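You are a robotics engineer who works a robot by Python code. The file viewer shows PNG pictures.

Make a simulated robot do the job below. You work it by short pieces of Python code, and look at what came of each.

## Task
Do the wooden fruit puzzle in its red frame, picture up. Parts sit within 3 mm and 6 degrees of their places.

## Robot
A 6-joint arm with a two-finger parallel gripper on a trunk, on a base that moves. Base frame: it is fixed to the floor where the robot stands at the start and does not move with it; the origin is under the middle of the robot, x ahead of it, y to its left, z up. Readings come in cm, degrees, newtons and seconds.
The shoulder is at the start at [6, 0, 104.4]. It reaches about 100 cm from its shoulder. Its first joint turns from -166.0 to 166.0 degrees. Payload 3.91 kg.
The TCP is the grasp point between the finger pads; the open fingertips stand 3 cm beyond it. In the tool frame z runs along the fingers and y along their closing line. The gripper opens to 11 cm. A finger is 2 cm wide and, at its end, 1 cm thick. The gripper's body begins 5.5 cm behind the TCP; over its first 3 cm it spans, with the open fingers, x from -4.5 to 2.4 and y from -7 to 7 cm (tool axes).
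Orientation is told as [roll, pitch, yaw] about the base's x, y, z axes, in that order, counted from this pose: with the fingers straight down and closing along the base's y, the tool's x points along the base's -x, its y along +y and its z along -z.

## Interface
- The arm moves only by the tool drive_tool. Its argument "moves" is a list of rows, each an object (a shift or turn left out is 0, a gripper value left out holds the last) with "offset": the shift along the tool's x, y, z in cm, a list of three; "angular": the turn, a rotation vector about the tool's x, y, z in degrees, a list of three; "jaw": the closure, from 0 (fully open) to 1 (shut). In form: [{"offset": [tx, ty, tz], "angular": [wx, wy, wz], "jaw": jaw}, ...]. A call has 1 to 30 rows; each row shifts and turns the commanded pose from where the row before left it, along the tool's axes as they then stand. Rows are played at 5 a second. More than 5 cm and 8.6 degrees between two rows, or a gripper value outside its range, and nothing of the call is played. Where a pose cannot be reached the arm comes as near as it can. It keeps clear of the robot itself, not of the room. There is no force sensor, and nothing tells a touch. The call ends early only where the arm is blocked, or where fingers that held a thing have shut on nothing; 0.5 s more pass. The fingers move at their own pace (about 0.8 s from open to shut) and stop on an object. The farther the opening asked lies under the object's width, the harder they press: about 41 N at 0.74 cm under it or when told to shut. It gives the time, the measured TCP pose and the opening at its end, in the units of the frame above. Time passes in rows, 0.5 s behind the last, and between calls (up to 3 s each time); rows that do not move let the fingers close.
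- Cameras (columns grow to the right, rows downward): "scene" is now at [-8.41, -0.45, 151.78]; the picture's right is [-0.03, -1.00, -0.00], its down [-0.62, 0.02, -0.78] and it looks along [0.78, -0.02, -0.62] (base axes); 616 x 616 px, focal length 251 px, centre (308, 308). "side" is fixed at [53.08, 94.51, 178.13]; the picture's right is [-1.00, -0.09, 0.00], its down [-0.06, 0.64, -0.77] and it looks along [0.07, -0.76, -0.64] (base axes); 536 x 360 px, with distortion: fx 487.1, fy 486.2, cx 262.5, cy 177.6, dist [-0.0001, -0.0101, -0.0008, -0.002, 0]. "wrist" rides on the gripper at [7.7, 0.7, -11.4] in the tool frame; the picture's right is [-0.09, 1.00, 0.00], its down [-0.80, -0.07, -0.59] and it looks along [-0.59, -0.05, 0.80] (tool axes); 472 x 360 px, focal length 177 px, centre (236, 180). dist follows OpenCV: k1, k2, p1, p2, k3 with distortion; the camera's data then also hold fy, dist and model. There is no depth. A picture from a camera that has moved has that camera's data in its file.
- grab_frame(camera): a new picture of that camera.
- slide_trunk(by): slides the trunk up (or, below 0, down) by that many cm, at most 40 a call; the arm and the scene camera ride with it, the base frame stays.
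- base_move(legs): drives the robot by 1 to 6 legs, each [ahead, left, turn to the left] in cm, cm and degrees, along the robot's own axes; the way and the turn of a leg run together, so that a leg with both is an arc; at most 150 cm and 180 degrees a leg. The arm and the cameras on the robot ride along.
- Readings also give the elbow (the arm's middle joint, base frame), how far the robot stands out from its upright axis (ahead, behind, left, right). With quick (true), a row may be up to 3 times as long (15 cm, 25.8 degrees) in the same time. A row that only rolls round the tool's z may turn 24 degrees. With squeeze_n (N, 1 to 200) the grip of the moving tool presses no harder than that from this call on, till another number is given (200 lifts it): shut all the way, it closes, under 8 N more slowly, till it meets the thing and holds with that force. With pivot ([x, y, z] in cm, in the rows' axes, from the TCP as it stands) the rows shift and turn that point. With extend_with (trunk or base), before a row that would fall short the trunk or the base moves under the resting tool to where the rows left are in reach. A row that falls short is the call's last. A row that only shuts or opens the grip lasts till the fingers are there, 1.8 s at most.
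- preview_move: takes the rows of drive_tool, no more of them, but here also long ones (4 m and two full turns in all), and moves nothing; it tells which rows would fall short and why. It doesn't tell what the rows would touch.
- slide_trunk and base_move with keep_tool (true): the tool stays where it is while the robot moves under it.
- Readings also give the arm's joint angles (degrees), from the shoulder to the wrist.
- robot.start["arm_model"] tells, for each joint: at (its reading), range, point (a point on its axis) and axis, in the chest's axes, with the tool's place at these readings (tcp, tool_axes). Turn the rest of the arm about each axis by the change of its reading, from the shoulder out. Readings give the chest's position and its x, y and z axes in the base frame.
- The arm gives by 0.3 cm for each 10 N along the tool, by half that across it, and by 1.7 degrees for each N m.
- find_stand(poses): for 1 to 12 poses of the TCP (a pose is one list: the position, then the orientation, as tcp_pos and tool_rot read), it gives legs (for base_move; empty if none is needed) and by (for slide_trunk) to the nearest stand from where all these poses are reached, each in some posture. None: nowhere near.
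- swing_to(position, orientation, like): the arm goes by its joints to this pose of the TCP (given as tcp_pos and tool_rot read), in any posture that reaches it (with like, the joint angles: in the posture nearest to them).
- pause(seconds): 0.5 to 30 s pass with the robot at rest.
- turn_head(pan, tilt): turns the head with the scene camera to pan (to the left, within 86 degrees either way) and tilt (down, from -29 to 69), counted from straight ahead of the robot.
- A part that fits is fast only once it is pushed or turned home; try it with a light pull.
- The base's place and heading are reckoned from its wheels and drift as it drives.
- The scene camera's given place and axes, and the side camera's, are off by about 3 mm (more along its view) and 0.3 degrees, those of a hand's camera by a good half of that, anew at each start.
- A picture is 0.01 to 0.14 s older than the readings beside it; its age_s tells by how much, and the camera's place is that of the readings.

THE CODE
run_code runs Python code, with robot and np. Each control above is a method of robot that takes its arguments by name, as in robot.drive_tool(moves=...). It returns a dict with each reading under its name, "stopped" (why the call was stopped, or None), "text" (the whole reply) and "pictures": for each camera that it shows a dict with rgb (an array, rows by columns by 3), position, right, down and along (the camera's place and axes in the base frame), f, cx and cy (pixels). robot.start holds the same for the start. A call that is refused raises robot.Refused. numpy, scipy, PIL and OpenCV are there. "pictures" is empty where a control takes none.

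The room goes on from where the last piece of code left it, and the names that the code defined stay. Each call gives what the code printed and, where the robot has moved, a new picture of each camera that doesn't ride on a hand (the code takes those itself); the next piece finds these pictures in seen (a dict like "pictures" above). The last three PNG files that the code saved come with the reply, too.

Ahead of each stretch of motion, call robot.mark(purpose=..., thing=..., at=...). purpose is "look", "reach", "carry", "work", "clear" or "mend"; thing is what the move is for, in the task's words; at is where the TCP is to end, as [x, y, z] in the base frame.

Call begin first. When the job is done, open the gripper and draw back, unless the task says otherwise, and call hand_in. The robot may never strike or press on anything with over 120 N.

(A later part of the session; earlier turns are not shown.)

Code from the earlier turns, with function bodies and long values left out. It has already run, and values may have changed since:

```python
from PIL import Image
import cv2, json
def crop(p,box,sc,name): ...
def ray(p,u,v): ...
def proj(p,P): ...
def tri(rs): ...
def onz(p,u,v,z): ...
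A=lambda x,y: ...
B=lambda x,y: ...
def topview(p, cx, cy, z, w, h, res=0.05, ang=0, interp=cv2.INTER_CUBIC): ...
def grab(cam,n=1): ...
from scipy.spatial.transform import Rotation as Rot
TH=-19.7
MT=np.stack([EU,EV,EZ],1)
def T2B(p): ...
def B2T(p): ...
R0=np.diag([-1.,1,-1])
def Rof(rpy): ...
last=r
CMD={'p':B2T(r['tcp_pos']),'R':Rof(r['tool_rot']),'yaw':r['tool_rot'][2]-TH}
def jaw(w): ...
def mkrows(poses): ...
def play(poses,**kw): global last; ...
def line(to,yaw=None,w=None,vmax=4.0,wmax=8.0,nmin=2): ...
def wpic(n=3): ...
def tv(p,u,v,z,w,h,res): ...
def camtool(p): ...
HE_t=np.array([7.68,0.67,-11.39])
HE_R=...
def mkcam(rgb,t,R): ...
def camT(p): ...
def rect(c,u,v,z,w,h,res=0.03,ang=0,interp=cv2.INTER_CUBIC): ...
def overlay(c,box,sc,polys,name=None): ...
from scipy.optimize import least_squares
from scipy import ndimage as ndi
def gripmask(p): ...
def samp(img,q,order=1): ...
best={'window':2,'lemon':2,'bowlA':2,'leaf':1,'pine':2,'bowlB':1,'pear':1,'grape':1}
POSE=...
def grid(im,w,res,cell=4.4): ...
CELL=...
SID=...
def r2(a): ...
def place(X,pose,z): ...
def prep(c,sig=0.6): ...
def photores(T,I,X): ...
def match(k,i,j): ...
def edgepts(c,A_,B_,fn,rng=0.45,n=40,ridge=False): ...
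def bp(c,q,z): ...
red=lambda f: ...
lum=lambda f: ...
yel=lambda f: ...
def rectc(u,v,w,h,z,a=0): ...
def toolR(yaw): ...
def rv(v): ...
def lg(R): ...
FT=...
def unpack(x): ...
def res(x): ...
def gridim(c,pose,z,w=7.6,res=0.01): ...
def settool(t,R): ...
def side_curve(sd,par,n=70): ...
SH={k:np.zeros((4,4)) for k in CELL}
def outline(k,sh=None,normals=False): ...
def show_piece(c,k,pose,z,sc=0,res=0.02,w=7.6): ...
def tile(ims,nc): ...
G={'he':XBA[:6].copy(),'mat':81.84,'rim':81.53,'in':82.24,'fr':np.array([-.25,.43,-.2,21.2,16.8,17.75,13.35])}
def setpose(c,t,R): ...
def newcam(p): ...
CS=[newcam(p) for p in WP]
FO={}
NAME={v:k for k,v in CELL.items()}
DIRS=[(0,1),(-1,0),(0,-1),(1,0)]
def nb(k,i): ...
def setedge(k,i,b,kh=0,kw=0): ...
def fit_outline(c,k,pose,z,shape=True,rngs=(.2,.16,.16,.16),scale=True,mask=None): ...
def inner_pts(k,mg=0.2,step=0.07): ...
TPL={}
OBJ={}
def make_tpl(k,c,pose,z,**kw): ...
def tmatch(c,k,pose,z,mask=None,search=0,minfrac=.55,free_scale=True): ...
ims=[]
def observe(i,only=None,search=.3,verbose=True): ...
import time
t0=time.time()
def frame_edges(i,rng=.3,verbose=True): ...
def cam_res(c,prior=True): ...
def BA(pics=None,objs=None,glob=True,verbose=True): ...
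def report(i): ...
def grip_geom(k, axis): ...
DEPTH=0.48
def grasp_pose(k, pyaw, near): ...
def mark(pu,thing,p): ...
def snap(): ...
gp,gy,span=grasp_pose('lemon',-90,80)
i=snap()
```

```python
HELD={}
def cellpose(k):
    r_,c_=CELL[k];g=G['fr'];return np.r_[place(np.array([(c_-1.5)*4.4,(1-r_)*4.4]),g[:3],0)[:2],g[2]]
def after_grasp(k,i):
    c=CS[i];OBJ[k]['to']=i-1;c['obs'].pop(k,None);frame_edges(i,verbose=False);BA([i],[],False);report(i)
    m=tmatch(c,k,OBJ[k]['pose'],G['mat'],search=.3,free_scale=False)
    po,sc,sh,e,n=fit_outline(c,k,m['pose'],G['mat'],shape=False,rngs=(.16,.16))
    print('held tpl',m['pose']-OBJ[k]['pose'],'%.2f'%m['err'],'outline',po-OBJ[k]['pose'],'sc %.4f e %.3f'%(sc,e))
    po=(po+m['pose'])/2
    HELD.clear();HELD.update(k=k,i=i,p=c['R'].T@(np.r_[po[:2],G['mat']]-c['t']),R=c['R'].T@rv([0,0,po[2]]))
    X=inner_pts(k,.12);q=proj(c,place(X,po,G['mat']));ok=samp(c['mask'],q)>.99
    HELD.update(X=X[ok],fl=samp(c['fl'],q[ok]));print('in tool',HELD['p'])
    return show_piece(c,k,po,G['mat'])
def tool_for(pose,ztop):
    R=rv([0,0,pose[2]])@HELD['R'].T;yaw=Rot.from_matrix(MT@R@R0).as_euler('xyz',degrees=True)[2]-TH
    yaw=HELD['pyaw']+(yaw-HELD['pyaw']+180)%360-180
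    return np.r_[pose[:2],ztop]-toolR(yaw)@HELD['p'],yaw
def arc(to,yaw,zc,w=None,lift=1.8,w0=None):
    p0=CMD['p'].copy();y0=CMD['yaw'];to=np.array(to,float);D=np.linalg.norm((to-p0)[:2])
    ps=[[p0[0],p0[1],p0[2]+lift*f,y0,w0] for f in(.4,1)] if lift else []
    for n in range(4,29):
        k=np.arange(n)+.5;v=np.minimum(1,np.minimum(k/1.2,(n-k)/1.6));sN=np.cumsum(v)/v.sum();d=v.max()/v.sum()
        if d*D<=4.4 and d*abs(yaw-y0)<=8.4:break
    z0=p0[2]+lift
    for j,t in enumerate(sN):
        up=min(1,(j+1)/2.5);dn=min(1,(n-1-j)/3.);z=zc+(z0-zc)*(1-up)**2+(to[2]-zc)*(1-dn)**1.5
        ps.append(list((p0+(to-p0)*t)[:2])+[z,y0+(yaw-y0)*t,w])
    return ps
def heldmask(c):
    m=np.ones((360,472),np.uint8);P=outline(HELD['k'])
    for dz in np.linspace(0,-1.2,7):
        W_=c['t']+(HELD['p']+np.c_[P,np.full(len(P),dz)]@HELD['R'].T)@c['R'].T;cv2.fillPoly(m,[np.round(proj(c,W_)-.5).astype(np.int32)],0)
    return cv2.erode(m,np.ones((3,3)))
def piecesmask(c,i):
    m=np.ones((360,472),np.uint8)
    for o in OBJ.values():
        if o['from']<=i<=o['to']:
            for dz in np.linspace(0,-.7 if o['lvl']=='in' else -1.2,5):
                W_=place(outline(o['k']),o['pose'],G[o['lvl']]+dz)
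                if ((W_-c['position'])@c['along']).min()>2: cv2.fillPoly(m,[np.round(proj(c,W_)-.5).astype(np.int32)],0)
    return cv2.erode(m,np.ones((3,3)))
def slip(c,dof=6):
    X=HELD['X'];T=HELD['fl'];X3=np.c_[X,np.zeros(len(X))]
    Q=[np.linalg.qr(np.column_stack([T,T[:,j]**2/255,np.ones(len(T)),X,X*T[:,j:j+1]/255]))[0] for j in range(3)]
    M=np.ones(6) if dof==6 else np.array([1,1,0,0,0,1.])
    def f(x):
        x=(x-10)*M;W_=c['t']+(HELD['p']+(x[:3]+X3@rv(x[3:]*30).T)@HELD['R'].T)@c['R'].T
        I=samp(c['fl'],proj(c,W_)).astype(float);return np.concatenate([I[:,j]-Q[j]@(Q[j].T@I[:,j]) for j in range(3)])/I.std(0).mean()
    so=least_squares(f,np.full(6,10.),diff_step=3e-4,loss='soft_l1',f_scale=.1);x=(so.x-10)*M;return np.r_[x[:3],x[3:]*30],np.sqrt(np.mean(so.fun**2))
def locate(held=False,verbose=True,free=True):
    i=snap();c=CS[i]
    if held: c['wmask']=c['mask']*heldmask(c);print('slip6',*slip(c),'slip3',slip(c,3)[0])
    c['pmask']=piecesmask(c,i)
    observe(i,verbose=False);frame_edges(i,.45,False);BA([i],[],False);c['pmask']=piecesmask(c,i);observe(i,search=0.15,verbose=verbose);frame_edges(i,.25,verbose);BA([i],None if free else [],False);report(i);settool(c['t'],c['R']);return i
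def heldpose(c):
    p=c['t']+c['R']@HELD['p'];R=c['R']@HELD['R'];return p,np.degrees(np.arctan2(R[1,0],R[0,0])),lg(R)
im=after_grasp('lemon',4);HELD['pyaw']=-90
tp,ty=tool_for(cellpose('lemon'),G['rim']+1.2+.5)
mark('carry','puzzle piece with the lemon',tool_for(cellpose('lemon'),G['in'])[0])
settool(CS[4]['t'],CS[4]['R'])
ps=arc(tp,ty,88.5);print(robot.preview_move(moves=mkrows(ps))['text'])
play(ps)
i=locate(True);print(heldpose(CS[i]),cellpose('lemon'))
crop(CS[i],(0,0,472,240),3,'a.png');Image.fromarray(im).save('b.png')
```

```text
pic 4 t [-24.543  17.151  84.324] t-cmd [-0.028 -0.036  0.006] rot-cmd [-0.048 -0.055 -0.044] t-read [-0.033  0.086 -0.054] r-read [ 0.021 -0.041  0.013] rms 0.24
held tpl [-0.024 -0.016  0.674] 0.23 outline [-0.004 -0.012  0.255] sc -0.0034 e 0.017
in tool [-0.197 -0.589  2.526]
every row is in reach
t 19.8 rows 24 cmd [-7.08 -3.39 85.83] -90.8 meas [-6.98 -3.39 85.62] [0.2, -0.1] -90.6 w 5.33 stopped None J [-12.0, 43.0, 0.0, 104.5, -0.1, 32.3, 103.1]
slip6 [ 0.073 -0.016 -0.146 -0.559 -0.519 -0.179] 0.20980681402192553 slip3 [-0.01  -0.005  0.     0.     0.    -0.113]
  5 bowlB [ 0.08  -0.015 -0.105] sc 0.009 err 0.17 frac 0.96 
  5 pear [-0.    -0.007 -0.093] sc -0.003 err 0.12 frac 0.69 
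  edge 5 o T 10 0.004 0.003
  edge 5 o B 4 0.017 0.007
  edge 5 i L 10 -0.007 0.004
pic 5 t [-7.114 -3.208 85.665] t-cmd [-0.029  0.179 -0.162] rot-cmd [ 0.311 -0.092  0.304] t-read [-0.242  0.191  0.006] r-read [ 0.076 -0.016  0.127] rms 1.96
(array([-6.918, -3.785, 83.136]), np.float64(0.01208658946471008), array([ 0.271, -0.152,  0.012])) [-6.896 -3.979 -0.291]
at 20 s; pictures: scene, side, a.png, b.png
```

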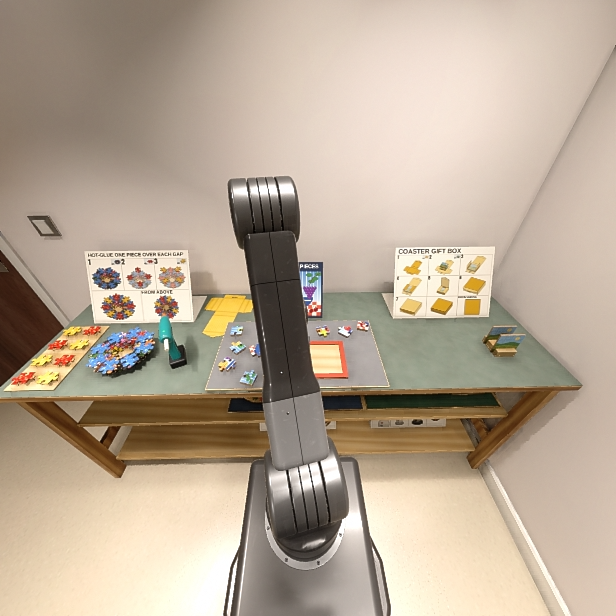

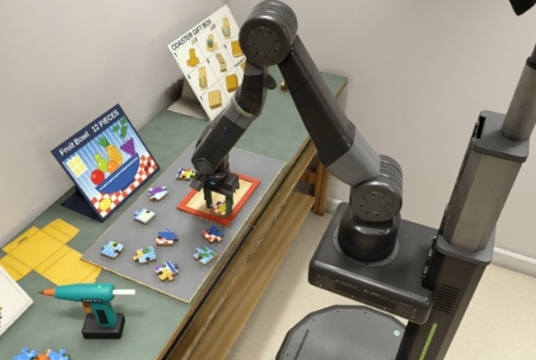

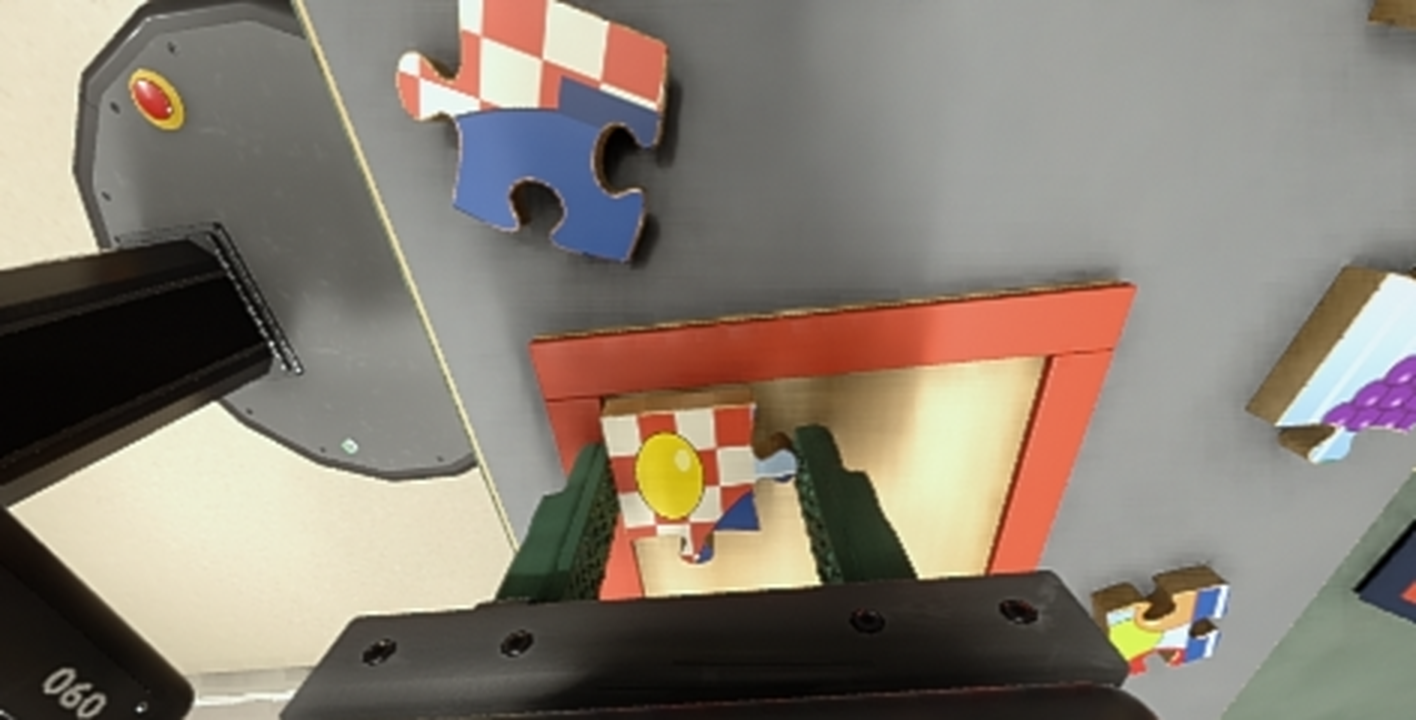

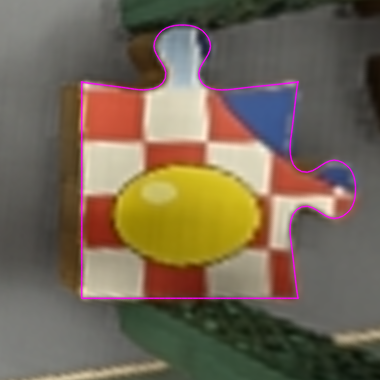

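```python
BA()
for j in range(6): report(j)
c=CS[5];print(cam_res(c));print(heldpose(c),cellpose('lemon'))
def frame_polys():
    g=G['fr'];return [rectc(g[0],g[1],g[3+2*io],g[4+2*io],G['rim'],g[2]) for io in(0,1)]
def rect_ov(c,u,v,z,w,h,res,polys):
    im=rect(c,u,v,z,w,h,res).copy()
    for P in polys:
        cv2.polylines(im,[((np.stack([im.shape[1]/2+(P[:,0]-u)/res,im.shape[0]/2-(P[:,1]-v)/res],1)-.5)*16).astype(np.int32)],True,(0,255,255),1,cv2.LINE_AA,4)
    return im
Image.fromarray(np.hstack([rect_ov(CS[j],-5,.4,G['rim'],14,19,.02,frame_polys()) for j in (5,0)])).save('a.png')
Image.fromarray(np.hstack([overlay(CS[j],(185,120,285,200),8,[]) for j in(4,5)])).save('b.png')
```

```text
G {'he': array([ 0.045,  0.078, -0.035,  0.02 ,  0.077, -0.145]), 'mat': np.float64(81.86793521282532), 'rim': np.float64(81.64681349136339), 'in': np.float64(82.26793521280011), 'fr': array([-0.223,  0.334, -0.279, 21.101, 16.671, 17.707, 13.274])} 
 sd [0.035 0.029 0.056 0.063 0.072 0.119 0.072 0.074 0.166 0.049 0.054 0.124 0.032 0.027 0.027 0.023] sd(mat-rim) 0.022 rms 0.50
pic 0 t [  7.728   0.658 100.947] t-cmd [-0.272 -0.342 -0.053] rot-cmd [-0.167 -0.024 -0.016] t-read [ 0.039 -0.105  0.064] r-read [ 0.018 -0.011  0.096] rms 0.41
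pic 1 t [-12.374   9.694  95.5  ] t-cmd [-0.374 -0.306  0.   ] rot-cmd [-0.291  0.065  0.324] t-read [-0.029 -0.056  0.009] r-read [ 0.006 -0.008 -0.004] rms 0.27
pic 2 t [-23.28   14.489  89.572] t-cmd [-0.08  -0.011  0.072] rot-cmd [-0.161 -0.242  0.206] t-read [ 0.037 -0.051  0.002] r-read [ 0.033 -0.054  0.011] rms 0.22
pic 3 t [-24.665  17.015  86.243] t-cmd [-0.085 -0.185 -0.057] rot-cmd [-0.015 -0.034 -0.317] t-read [ 0.086  0.06  -0.041] r-read [ 0.011 -0.027 -0.068] rms 0.14
pic 4 t [-24.521  17.101  84.339] t-cmd [-0.006 -0.086  0.021] rot-cmd [-0.04  -0.058 -0.053] t-read [-0.011  0.036 -0.039] r-read [ 0.03  -0.044  0.005] rms 0.15
pic 5 t [-7.043 -3.274 85.666] t-cmd [ 0.042  0.113 -0.16 ] rot-cmd [ 0.327 -0.126  0.239] t-read [-0.171  0.125  0.008] r-read [ 0.091 -0.05   0.062] rms 1.10
[-1.897  1.386  0.083  0.828 -0.455  0.56  -0.375 -6.937  0.427 -0.086  0.246  0.412 -0.486  0.041 -0.187 -0.366  0.754 -0.093 -0.167  0.076  0.086 -0.109  0.152 -0.065
 -0.071  0.098  0.048  0.178  0.08   0.139  0.255  0.231  0.431  0.315  0.014  0.459  0.888  0.602  0.367  0.291  0.13   0.437  0.38   0.337  0.473  0.273  0.526  0.284
  0.268  0.418]
(array([-6.846, -3.851, 83.137]), np.float64(-0.053114863634442316), array([ 0.287, -0.186, -0.053])) [-6.844 -4.034 -0.279]
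at 20 s; pictures: a.png, b.png
```

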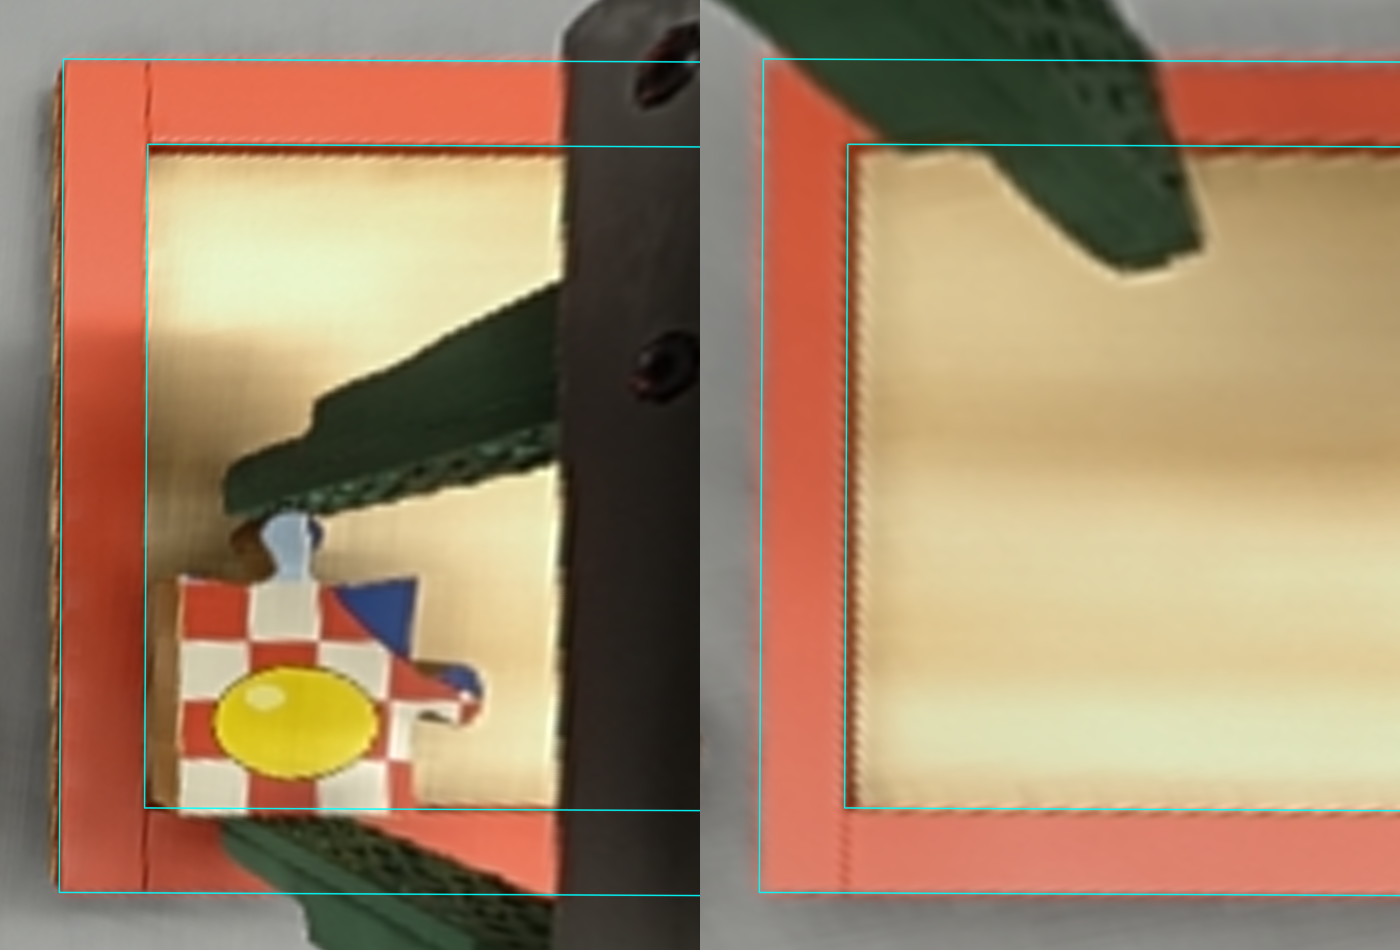

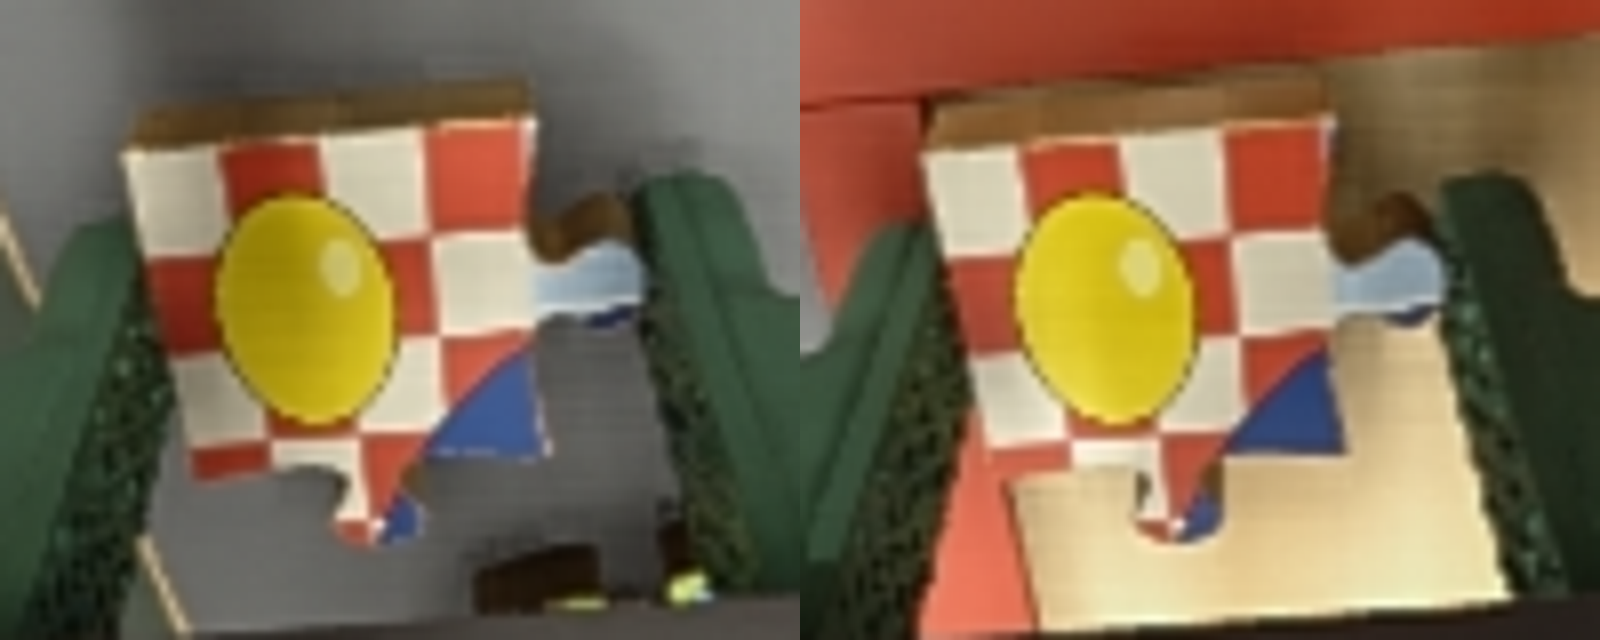

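```python
def pairs(X,k=1,step=.07):
    ij=np.round((X+3.5)/step).astype(int);M=-np.ones((110,110),int);M[ij[:,0],ij[:,1]]=np.arange(len(X));a=[];b=[]
    for d in((k,0),(0,k)):
        n=M[ij[:,0]+d[0],ij[:,1]+d[1]];a.append(np.nonzero(n>=0)[0]);b.append(n[n>=0])
    return np.concatenate(a),np.concatenate(b)
def gradcost(X,T,k=1):
    a,b=pairs(X,k);D=(T[a]-T[b]).astype(float);Xa=X[a]
    Q=[np.linalg.qr(np.column_stack([D,Xa*D[:,j:j+1],Xa**2*D[:,j:j+1],Xa.prod(1)*D[:,j]]))[0] for j in range(3)]
    def f(I):
        E=(I[a]-I[b]).astype(float);return np.concatenate([E[:,j]-Q[j]@(Q[j].T@E[:,j]) for j in range(3)])/(np.sqrt((E**2).mean())+1e-6)
    return f
def prep(c,sig=0.8):
    c['fl']=cv2.GaussianBlur(c['rgb'].astype(np.float32),(0,0),sig);c['fl2']=cv2.GaussianBlur(c['rgb'].astype(np.float32),(0,0),1.6);c['mask']=gripmask(c).astype(np.float32);return c
for c in CS: prep(c)
def tmatch(c,k,pose,z,mask=None,search=0,minfrac=.5,free_scale=True):
    t=TPL[k];X=t['X'];pose=np.array(pose,float);mask=cv2.erode(c['mask'] if mask is None else mask,np.ones((3,3)))
    if ((place(X[:1],pose,z)-c['position'])@c['along'])[0]<4: return None
    ok=samp(mask,proj(c,place(X,pose,z)))>.99
    if ok.mean()<minfrac: return None
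    if search:
        Xs=X[ok][::5];Ts=t['fl2'][ok][::5];Ts=Ts-Ts.mean(0);bst=(-9,None)
        for du in np.arange(-search,search+.01,.15):
            for dv in np.arange(-search,search+.01,.15):
                I=samp(c['fl2'],proj(c,place(Xs,pose+[du,dv,0],z)));I=I-I.mean(0);s_=(I*Ts).sum()/np.sqrt((I*I).sum()*(Ts*Ts).sum()+1e-6)
                if s_>bst[0]: bst=(s_,pose+[du,dv,0])
        pose=bst[1]
    x=np.zeros(4);fs=1. if free_scale else 0.
    W=lambda x,X:place(X*(1+t['s']+fs*x[3]*.5),pose+x[:3]*[1,1,30],z)
    for kk in(5,1):
        ok=samp(mask,proj(c,W(x,X)))>.99
        if ok.mean()<minfrac: return None
        Xs=X[ok];gc=gradcost(Xs,t['fl'][ok],kk)
        so=least_squares(lambda x:gc(samp(c['fl'],proj(c,W(x-10,Xs)))),x+10,diff_step=5e-4,loss='soft_l1',f_scale=.5,max_nfev=25);x=so.x-10
    Xs=X[ok];a,b=pairs(Xs);wt=((t['fl'][ok][a]-t['fl'][ok][b])**2).sum(1);wt/=wt.sum();m=wt@Xs[a];sd=np.sqrt(wt@(Xs[a]-m)**2);X4=m+np.array([[1,1],[1,-1],[-1,-1],[-1,1]])*sd
    return {'pose':pose+x[:3]*[1,1,30],'sc':fs*x[3]*.5,'err':float(np.sqrt(np.mean(so.fun**2)))*.55,'X':X4,'q':proj(c,W(x,X4)),'frac':ok.mean()}
def slip(c,dof=6):
    X=HELD['X'];X3=np.c_[X,np.zeros(len(X))];gc=gradcost(X,HELD['fl'])
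    M=np.ones(6) if dof==6 else np.array([1,1,0,0,0,1.])
    def f(x):
        x=(x-10)*M;return gc(samp(c['fl'],proj(c,c['t']+(HELD['p']+(x[:3]+X3@rv(x[3:]*30).T)@HELD['R'].T)@c['R'].T)))
    so=least_squares(f,np.full(6,10.),diff_step=3e-4,loss='soft_l1',f_scale=.3);x=(so.x-10)*M;return np.r_[x[:3],x[3:]*30],round(np.sqrt(np.mean(so.fun**2)),2)
def make_tpl(k,c,pose,z,**kw):
    pose,sc,sh,e,n=fit_outline(c,k,pose,z,mask=c.get('wmask'),**kw);SH[k]=sh
    d=np.r_[pose[:2],z]-c['position'];px=(d@c['along'])/177*np.linalg.norm(d)/abs(d[2])
    X=inner_pts(k,float(np.clip(2.2*px,.22,.36)));q=proj(c,place(X,pose,z));ok=samp(cv2.erode(c.get('wmask',c['mask']),np.ones((3,3))),q)>.99
    TPL[k]={'X':X[ok],'fl':samp(c['fl'],q[ok]),'fl2':samp(c['fl2'],q[ok]),'s':0.,'px':px}
    print('tpl',k,pose,'px %.3f'%px,'sc',round(sc,4),'err',round(e,3),n,[sh[i].round(2).tolist() for i in range(4) if SID[k][i]]);return pose,show_piece(c,k,pose,z,sc)
def after_grasp(k,i):
    c=CS[i];OBJ[k]['to']=i-1;c['obs'].pop(k,None);frame_edges(i,verbose=False);BA([i],[],False);report(i)
    m=tmatch(c,k,OBJ[k]['pose'],G['mat'],search=.3,free_scale=False)
    po,sc,sh,e,n=fit_outline(c,k,m['pose'],G['mat'],shape=False,rngs=(.16,.16))
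    print('held tpl',m['pose']-OBJ[k]['pose'],'%.2f'%m['err'],'outline',po-OBJ[k]['pose'],'sc %.4f e %.3f'%(sc,e))
    po=(po+m['pose'])/2;py=HELD.get('pyaw')
    HELD.clear();HELD.update(k=k,i=i,pyaw=py,p=c['R'].T@(np.r_[po[:2],G['mat']]-c['t']),R=c['R'].T@rv([0,0,po[2]]))
    X=inner_pts(k,.24);q=proj(c,place(X,po,G['mat']));ok=samp(c['mask'],q)>.99
    HELD.update(X=X[ok],fl=samp(c['fl'],q[ok]));print('in tool',HELD['p'])
    return show_piece(c,k,po,G['mat'])
best.update(bowlB=5,pine=3)
ims=[]
for k in best:
    pose,im=make_tpl(k,CS[best[k]],OBJ[k]['pose'],G['mat']);ims.append(im);OBJ[k]['pose']=pose
for j in range(6): observe(j,search=.15);frame_edges(j,verbose=False)
BA();BA()
after_grasp('lemon',4);c=CS[5];print(cam_res(c));print(slip(c),slip(c,3));print(heldpose(c),cellpose('lemon'))
Image.fromarray(tile(ims,4)).save('a.png')
```

```text
tpl window [-17.649  14.766  85.94 ] px 0.073 sc -0.0045 err 0.008 204 [[0.19, 0.03, 0.02, 0.01], [0.08, -0.05, 0.02, -0.0]]
tpl lemon [-24.577  17.712 171.582] px 0.110 sc 0.0017 err 0.016 201 [[0.02, -0.0, 0.02, -0.01], [0.16, -0.02, -0.03, 0.0]]
tpl bowlA [-22.179   4.716 -64.849] px 0.099 sc 0.0036 err 0.011 234 [[0.16, -0.02, -0.02, -0.01], [0.08, -0.02, 0.01, 0.0], [-0.01, -0.0, -0.01, 0.0]]
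tpl leaf [ -22.852   -7.915 -105.827] px 0.168 sc 0.005 err 0.015 204 [[-0.15, -0.05, 0.02, -0.01], [-0.2, -0.01, 0.02, -0.01]]
tpl pine [-31.453  -1.715  60.814] px 0.180 sc 0.0069 err 0.012 264 [[-0.12, 0.04, -0.0, 0.0], [-0.03, 0.02, -0.02, 0.0], [-0.18, -0.02, -0.04, -0.01], [0.18, -0.05, -0.01, 0.0]]
tpl bowlB [ -15.412   -5.932 -111.679] px 0.070 sc -0.0004 err 0.012 202 [[0.06, 0.02, -0.0, -0.0], [-0.2, -0.05, -0.04, -0.0], [-0.14, 0.02, 0.01, -0.0]]
tpl pear [  3.125  14.621 196.061] px 0.126 sc -0.0125 err 0.017 249 [[0.16, -0.04, -0.01, 0.01], [0.04, 0.04, 0.04, -0.02], [0.1, 0.0, 0.0, 0.0], [-0.14, -0.07, -0.02, 0.0]]
tpl grape [ -8.011  16.817 -99.203] px 0.160 sc 0.0053 err 0.014 229 [[0.21, -0.02, 0.03, 0.0], [0.11, 0.03, 0.0, 0.01], [-0.13, -0.02, 0.01, 0.0]]
tpl pinetop [-29.292   5.896 227.923] px 0.144 sc 0.0062 err 0.01 205 [[0.12, -0.05, -0.03, -0.0], [-0.0, -0.04, -0.04, -0.01], [0.07, -0.0, 0.02, -0.0]]
tpl peartop [-31.597  15.018  92.122] px 0.426 sc 0.0229 err 0.018 212 [[0.05, -0.01, -0.0, -0.0], [-0.15, -0.0, -0.02, -0.01], [-0.02, -0.02, -0.11, -0.06]]
tpl apple [12.272 13.889 51.155] px 0.250 sc 0.0078 err 0.02 171 [[-0.21, -0.03, -0.01, -0.01], [-0.08, -0.05, 0.02, -0.0], [-0.03, -0.04, -0.0, 0.01]]
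  0 bowlA [0.007 0.015 0.589] sc -0.002 err 0.35 frac 1.00 BAD
  0 leaf [ 0.008 -0.005  0.203] sc 0.005 err 0.20 frac 1.00 
  0 pine [ 0.011  0.003 -0.846] sc 0.002 err 0.33 frac 0.99 
  0 bowlB [-0.027  0.016  0.466] sc 0.009 err 0.33 frac 1.00 
  0 pear [-0.015  0.02   0.946] sc -0.022 err 0.33 frac 1.00 BAD
  0 pinetop [-0.001  0.002  0.268] sc -0.001 err 0.25 frac 1.00 
  0 peartop [0. 0. 0.] sc 0.000 err 0.00 frac 1.00 
  0 apple [0. 0. 0.] sc 0.000 err 0.00 frac 1.00 
  1 window [-0.002 -0.011  0.232] sc -0.003 err 0.26 frac 1.00 
  1 leaf [0. 0. 0.] sc 0.000 err 0.00 frac 1.00 
  1 pine [ 0.003 -0.019 -0.392] sc 0.001 err 0.28 frac 1.00 
  1 bowlB [-0.041  0.009 -0.072] sc 0.004 err 0.24 frac 1.00 
  1 pear [0. 0. 0.] sc 0.000 err 0.00 frac 1.00 
  1 grape [0. 0. 0.] sc 0.000 err 0.00 frac 1.00 
  2 window [0.005 0.005 0.04 ] sc 0.000 err 0.13 frac 1.00 
  2 lemon [0.006 0.004 0.182] sc -0.003 err 0.15 frac 0.98 
  2 bowlA [ 0.002  0.    -0.045] sc 0.001 err 0.12 frac 1.00 
  2 leaf [-0.003 -0.    -0.358] sc 0.003 err 0.19 frac 0.64 
  2 pine [-0.001 -0.004 -0.037] sc -0.001 err 0.15 frac 1.00 
  3 window [0. 0. 0.] sc 0.000 err 0.00 frac 1.00 
  3 lemon [0. 0. 0.] sc 0.000 err 0.00 frac 1.00 
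  3 bowlA [0. 0. 0.] sc 0.000 err 0.00 frac 1.00 
  3 pine [0. 0. 0.] sc 0.000 err 0.00 frac 1.00 
  3 pinetop [0. 0. 0.] sc 0.000 err 0.00 frac 1.00 
  4 window [ 0.005  0.001 -0.077] sc 0.000 err 0.11 frac 1.00 
  4 bowlA [-0.005 -0.     0.186] sc 0.001 err 0.09 frac 1.00 
  4 pine [-0.001 -0.    -0.061] sc -0.002 err 0.11 frac 0.99 
  4 pinetop [ 0.008  0.001 -0.008] sc 0.000 err 0.14 frac 0.85 
  5 bowlB [0. 0. 0.] sc 0.000 err 0.00 frac 1.00 
  5 pear [ 0.004 -0.016 -0.052] sc 0.001 err 0.18 frac 0.69 
  5 grape [ 0.029 -0.008  0.083] sc -0.008 err 0.20 frac 0.56 
G {'he': array([ 0.057,  0.087, -0.033,  0.043,  0.038, -0.142]), 'mat': np.float64(81.8879103760206), 'rim': np.float64(81.66673150146963), 'in': np.float64(82.28791037602288), 'fr': array([-0.233,  0.347, -0.282, 21.079, 16.657, 17.679, 13.249])} 
 sd [0.035 0.03  0.056 0.066 0.071 0.12  0.073 0.075 0.167 0.049 0.054 0.125 0.036 0.03  0.031 0.025] sd(mat-rim) 0.026 rms 0.37
G {'he': array([ 0.057,  0.087, -0.033,  0.044,  0.038, -0.142]), 'mat': np.float64(81.88784620126847), 'rim': np.float64(81.6667432701762), 'in': np.float64(82.28784620126991), 'fr': array([-0.233,  0.347, -0.282, 21.079, 16.657, 17.679, 13.249])} 
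 sd [0.035 0.03  0.056 0.066 0.071 0.12  0.073 0.075 0.167 0.049 0.054 0.125 0.036 0.03  0.031 0.025] sd(mat-rim) 0.026 rms 0.37
pic 4 t [-24.515  17.093  84.343] t-cmd [-0.    -0.094  0.025] rot-cmd [-0.038 -0.031 -0.027] t-read [-0.005  0.028 -0.035] r-read [ 0.032 -0.017  0.031] rms 0.14
held tpl [-0.024 -0.012  0.585] 0.15 outline [-0.009 -0.012  0.308] sc -0.0037 e 0.016
in tool [-0.147 -0.583  2.455]
[-1.909  1.628  0.282  0.412 -0.269  0.195 -0.007 -0.824  0.036  0.077 -0.023  0.042 -0.029 -0.088  0.016 -0.031  0.651  0.084 -0.105  0.016 -0.011  0.006  0.103 -0.012
  0.012 -0.01   0.203 -0.374 -0.402  0.224 -0.048 -0.235  0.42  -0.224  0.029  0.235  0.181  0.312  0.245  0.312  0.424  0.42   0.644  0.541  0.244  0.691  0.929  0.689
  0.415  0.153  0.557  0.526  0.518  0.625  0.493  0.707  0.548  0.656  0.842]
(array([ 0.01 , -0.002, -0.021, -0.007, -0.115,  0.008]), np.float64(0.18)) (array([-0.002, -0.   ,  0.   ,  0.   ,  0.   ,  0.004]), np.float64(0.18))
(array([-6.899, -3.825, 83.226]), np.float64(-0.19421343900072788), array([ 0.248, -0.14 , -0.194])) [-6.855 -4.02  -0.282]
at 20 s; pictures: a.png
```

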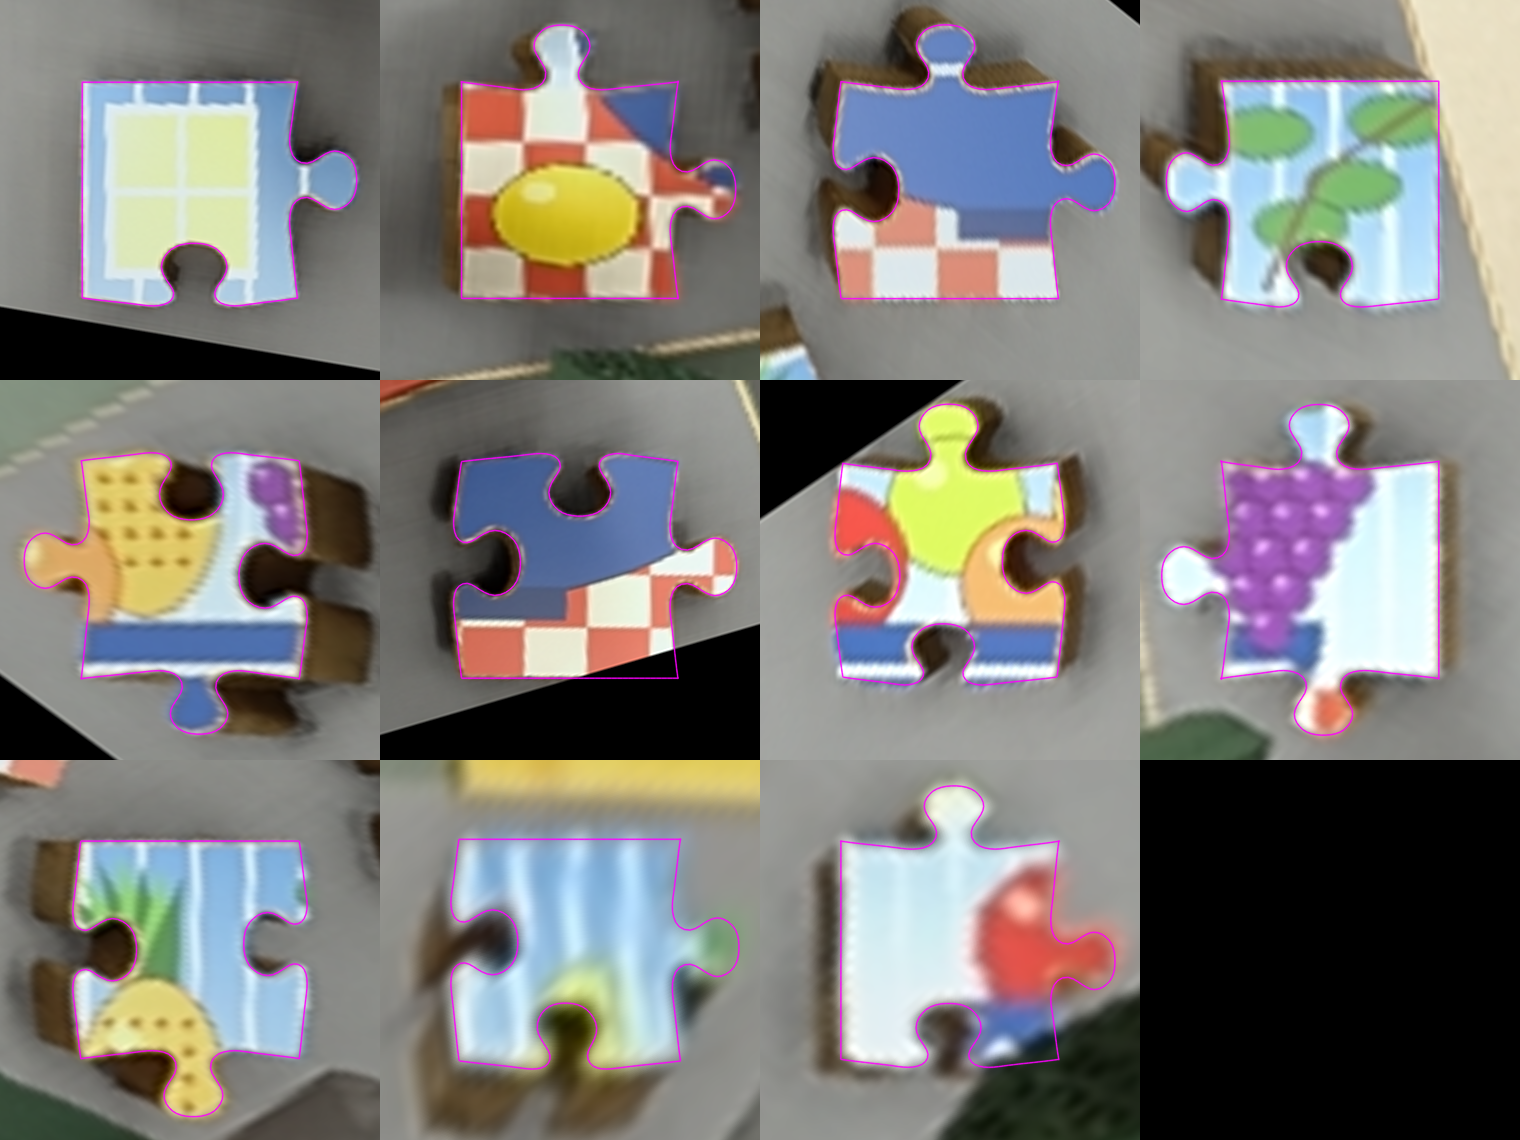

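```python
settool(CS[5]['t'],CS[5]['R'])
tp,ty=tool_for(cellpose('lemon'),G['rim']+1.2+.12)
play(line(tp,ty))
i=locate(True);print(heldpose(CS[i]),cellpose('lemon'))
crop(CS[i],(140,80,330,210),7,'a.png')
```

```text
t 20.3 rows 2 cmd [-6.99 -3.44 85.44] -90.7 meas [-6.8  -3.61 85.5 ] [0.1, 0.4] -90.6 w 5.33 stopped None J [-11.7, 43.2, 0.0, 104.7, 0.8, 31.9, 101.9]
slip6 [ 0.009 -0.002 -0.019  0.005 -0.12   0.01 ] 0.18 slip3 [-0.002  0.     0.     0.     0.     0.001]
  6 bowlB [ 0.005 -0.001 -0.066] sc 0.002 err 0.04 frac 0.98 
  6 pear [-0.006 -0.011 -0.11 ] sc -0.004 err 0.18 frac 0.75 
  edge 6 o T 10 0.009 0.004
  edge 6 o B 3 0.014 0.001
  edge 6 i L 10 -0.009 0.004
pic 6 t [-6.936 -3.421 85.451] t-cmd [0.058 0.015 0.01 ] rot-cmd [0.179 0.383 0.104] t-read [-0.131  0.164 -0.071] r-read [ 0.069 -0.09   0.025] rms 0.32
(array([-6.812, -3.997, 82.994]), np.float64(-0.17748113372060462), array([ 0.145,  0.347, -0.178])) [-6.855 -4.02  -0.282]
at 20 s; pictures: scene, side, a.png
```

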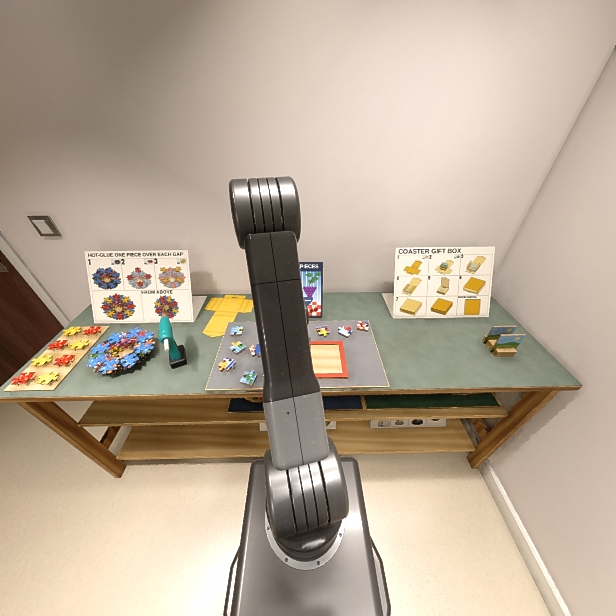

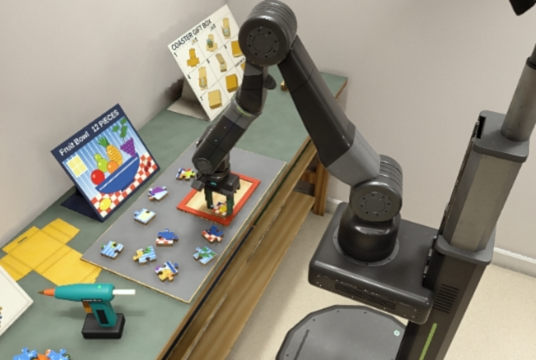

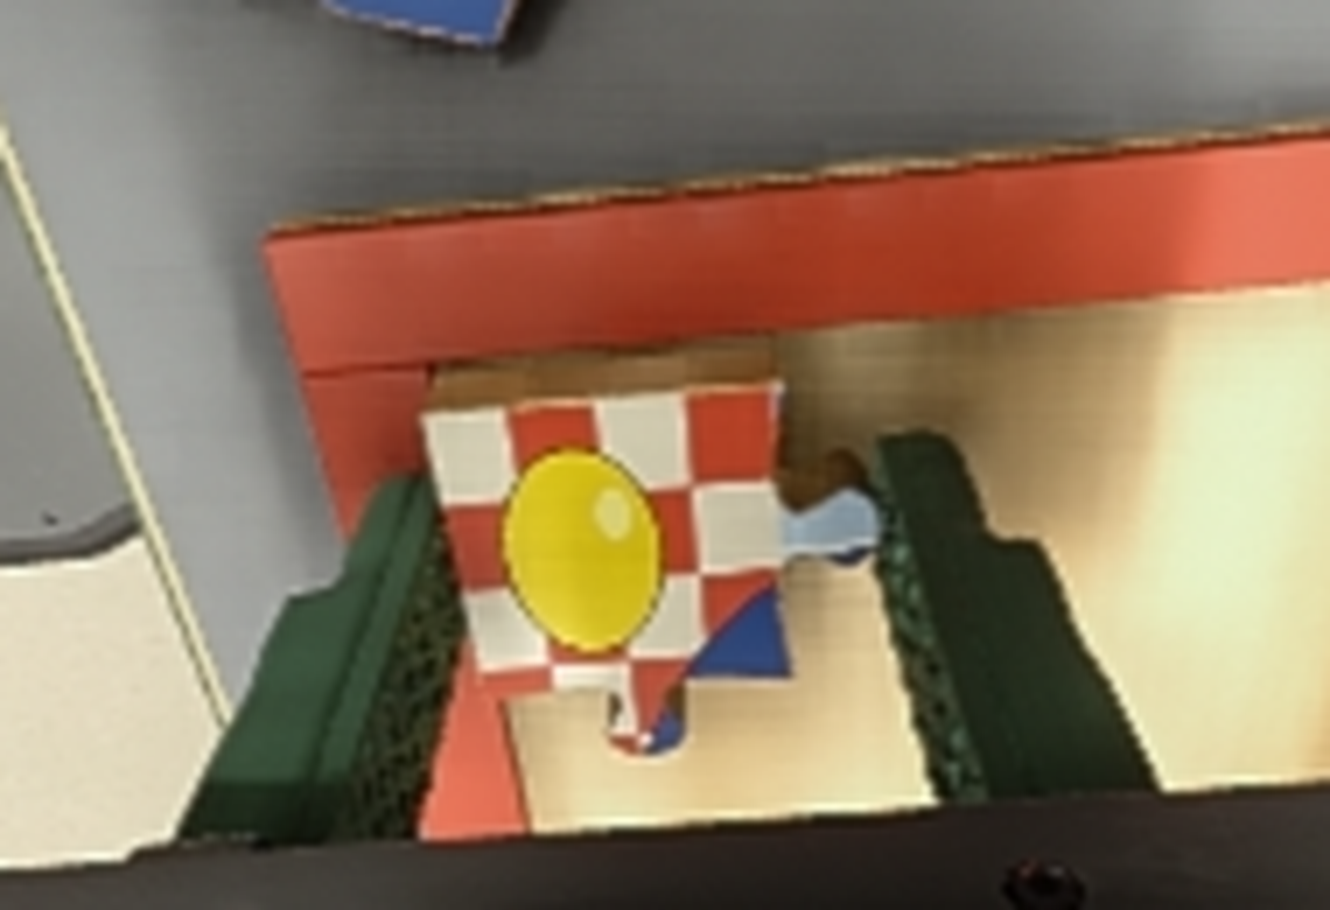

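```python
def shift(ds,ws=None,**kw):
    # pure translations (table axes), the hand's attitude is kept
    global last
    R=CMD['R'];rows=[]
    for j,d in enumerate(ds):
        row={'offset':[float(a) for a in R.T@(MT@np.array(d,float))]}
        if ws and ws[j] is not None: row['jaw']=jaw(ws[j])
        rows.append(row);CMD['p']=CMD['p']+d
    last=robot.drive_tool(moves=rows,**kw)
    print('t',last['time'],'cmd',CMD['p'].round(2),'meas',B2T(last['tcp_pos']).round(2),last['tool_rot'][:2],round(last['tool_rot'][2]-TH,1),'w',last['gripper_width'],'stopped',last['stopped'],'J',last['joint angles'])
hp=heldpose(CS[-1])[0];e=np.r_[cellpose('lemon')[:2],G['in']+.04]-hp
shift([np.array([0,0,e[2]*.35]),np.array([e[0]*.5,e[1]*.5,e[2]*.45]),np.array([e[0]*.5,e[1]*.5,e[2]*.2])])
i=locate(True);print(heldpose(CS[i]),cellpose('lemon'))
crop(CS[i],(140,80,330,210),7,'a.png')
```

```text
t 21.1 cmd [-6.98 -3.44 84.79] meas [-6.8  -3.54 85.08] [-0.1, 0.3] -90.6 w 5.33 stopped None J [-11.9, 43.9, 0.0, 104.7, 0.6, 31.5, 102.2]
slip6 [ 0.009 -0.002 -0.02  -0.006 -0.17   0.017] 0.18 slip3 [-0.001 -0.     0.     0.     0.     0.013]
  7 bowlB [ 0.005  0.001 -0.018] sc 0.001 err 0.04 frac 0.98 
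  7 pear [ 0.024  0.01  -0.12 ] sc -0.002 err 0.18 frac 0.77 
  edge 7 o T 10 0.003 0.006
  edge 7 o B 3 0.011 0.003
  edge 7 i L 10 -0.013 0.005
pic 7 t [-6.962 -3.485 85.048] t-cmd [ 0.017 -0.042  0.263] rot-cmd [-0.283  0.413  0.037] t-read [-0.092  0.035  0.035] r-read [-0.213  0.16   0.028] rms 0.37
(array([-6.839, -4.081, 82.595]), np.float64(-0.14116659344422855), array([-0.317,  0.377, -0.14 ])) [-6.855 -4.02  -0.282]
at 21 s; pictures: scene, side, a.png
```

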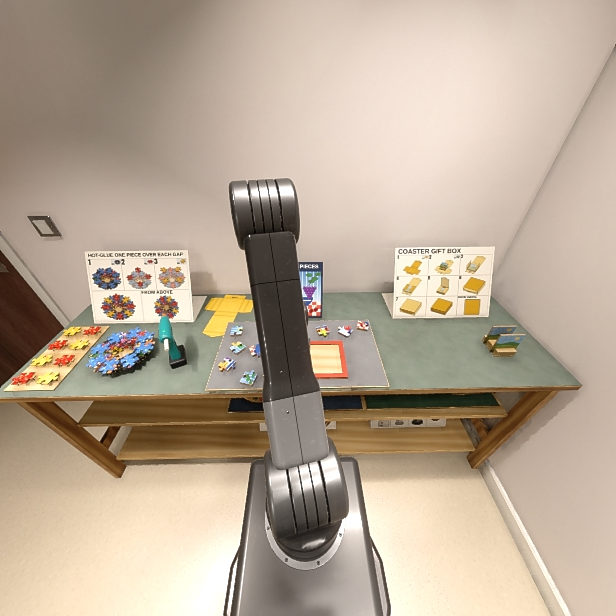

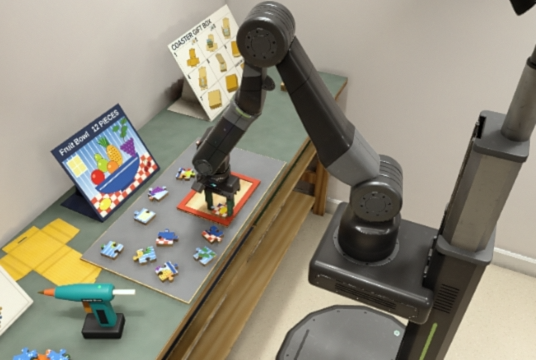

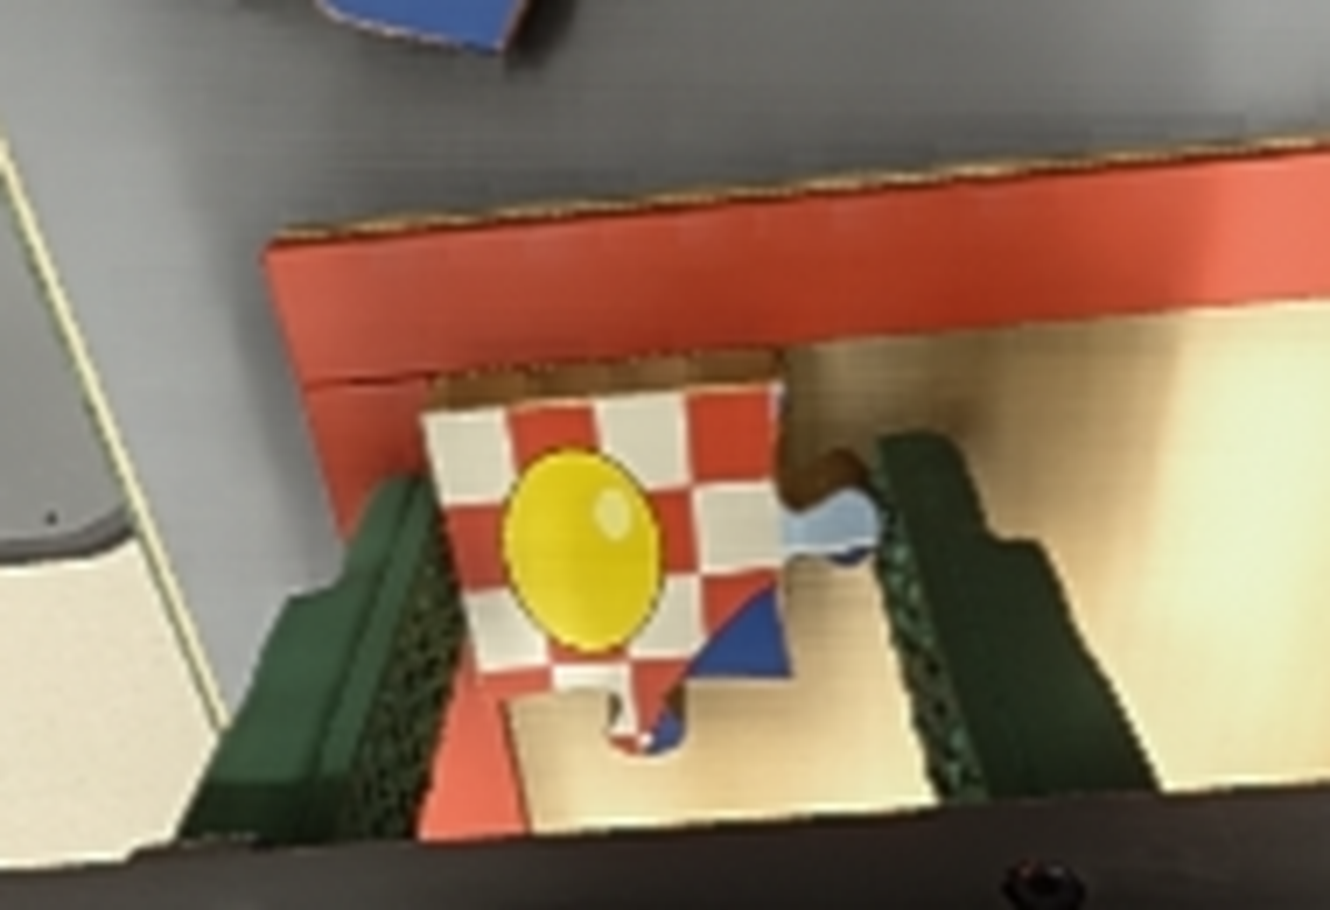

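```python
c=CS[7];g=G['fr'];ts=np.arange(-.3,.6,.04)
for lab,P,D in(('inner top',lambda t,s_:place(np.array([-6+s_,g[6]/2-t]),g[:3],G['rim']),1),('outer left',lambda t,s_:place(np.array([-g[3]/2-t,s_]),g[:3],G['rim']),0)):
    print(lab,'D',abs(P(0,0)-c['position'])[D],'H',c['position'][2]-G['rim'])
    for t in ts: print('%.2f'%t,np.mean([samp(c['rgb'].astype(float),proj(c,P(t,s_))[None])[0] for s_ in np.linspace(-2,2,41)],0).round(),end=' | ')
    print()
crop(c,(310,85,390,165),12,'a.png')
```

```text
inner top D 9.598893553461142 H 14.855488849328083
-0.30 [233. 113.  82.] | -0.26 [232. 114.  84.] | -0.22 [232. 116.  86.] | -0.18 [233. 118.  90.] | -0.14 [233. 122.  94.] | -0.10 [227. 119.  92.] | -0.06 [208. 104.  77.] | -0.02 [180.  81.  54.] | 0.02 [152.  59.  32.] | 0.06 [133.  47.  18.] | 0.10 [126.  47.  16.] | 0.14 [132.  62.  28.] | 0.18 [150.  89.  50.] | 0.22 [178. 125.  82.] | 0.26 [206. 161. 113.] | 0.30 [222. 182. 131.] | 0.34 [224. 189. 135.] | 0.38 [223. 190. 134.] | 0.42 [223. 191. 134.] | 0.46 [223. 193. 135.] | 0.50 [224. 195. 137.] | 0.54 [226. 197. 139.] | 0.58 [228. 200. 142.] | 
outer left D 3.8367662150636868 H 14.855488849328083
-0.30 [177.  71.  46.] | -0.26 [177.  71.  46.] | -0.22 [177.  72.  47.] | -0.18 [178.  73.  48.] | -0.14 [178.  75.  50.] | -0.10 [175.  75.  50.] | -0.06 [162.  68.  44.] | -0.02 [142.  58.  32.] | 0.02 [121.  50.  23.] | 0.06 [119.  62.  34.] | 0.10 [137.  94.  64.] | 0.14 [139. 108.  79.] | 0.18 [122. 100.  74.] | 0.22 [107.  92.  70.] | 0.26 [96. 86. 70.] | 0.30 [90. 83. 73.] | 0.34 [88. 84. 77.] | 0.38 [88. 86. 81.] | 0.42 [89. 87. 83.] | 0.46 [90. 88. 84.] | 0.50 [91. 89. 85.] | 0.54 [93. 91. 87.] | 0.58 [95. 93. 89.] |
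at 21 s; pictures: a.png
```

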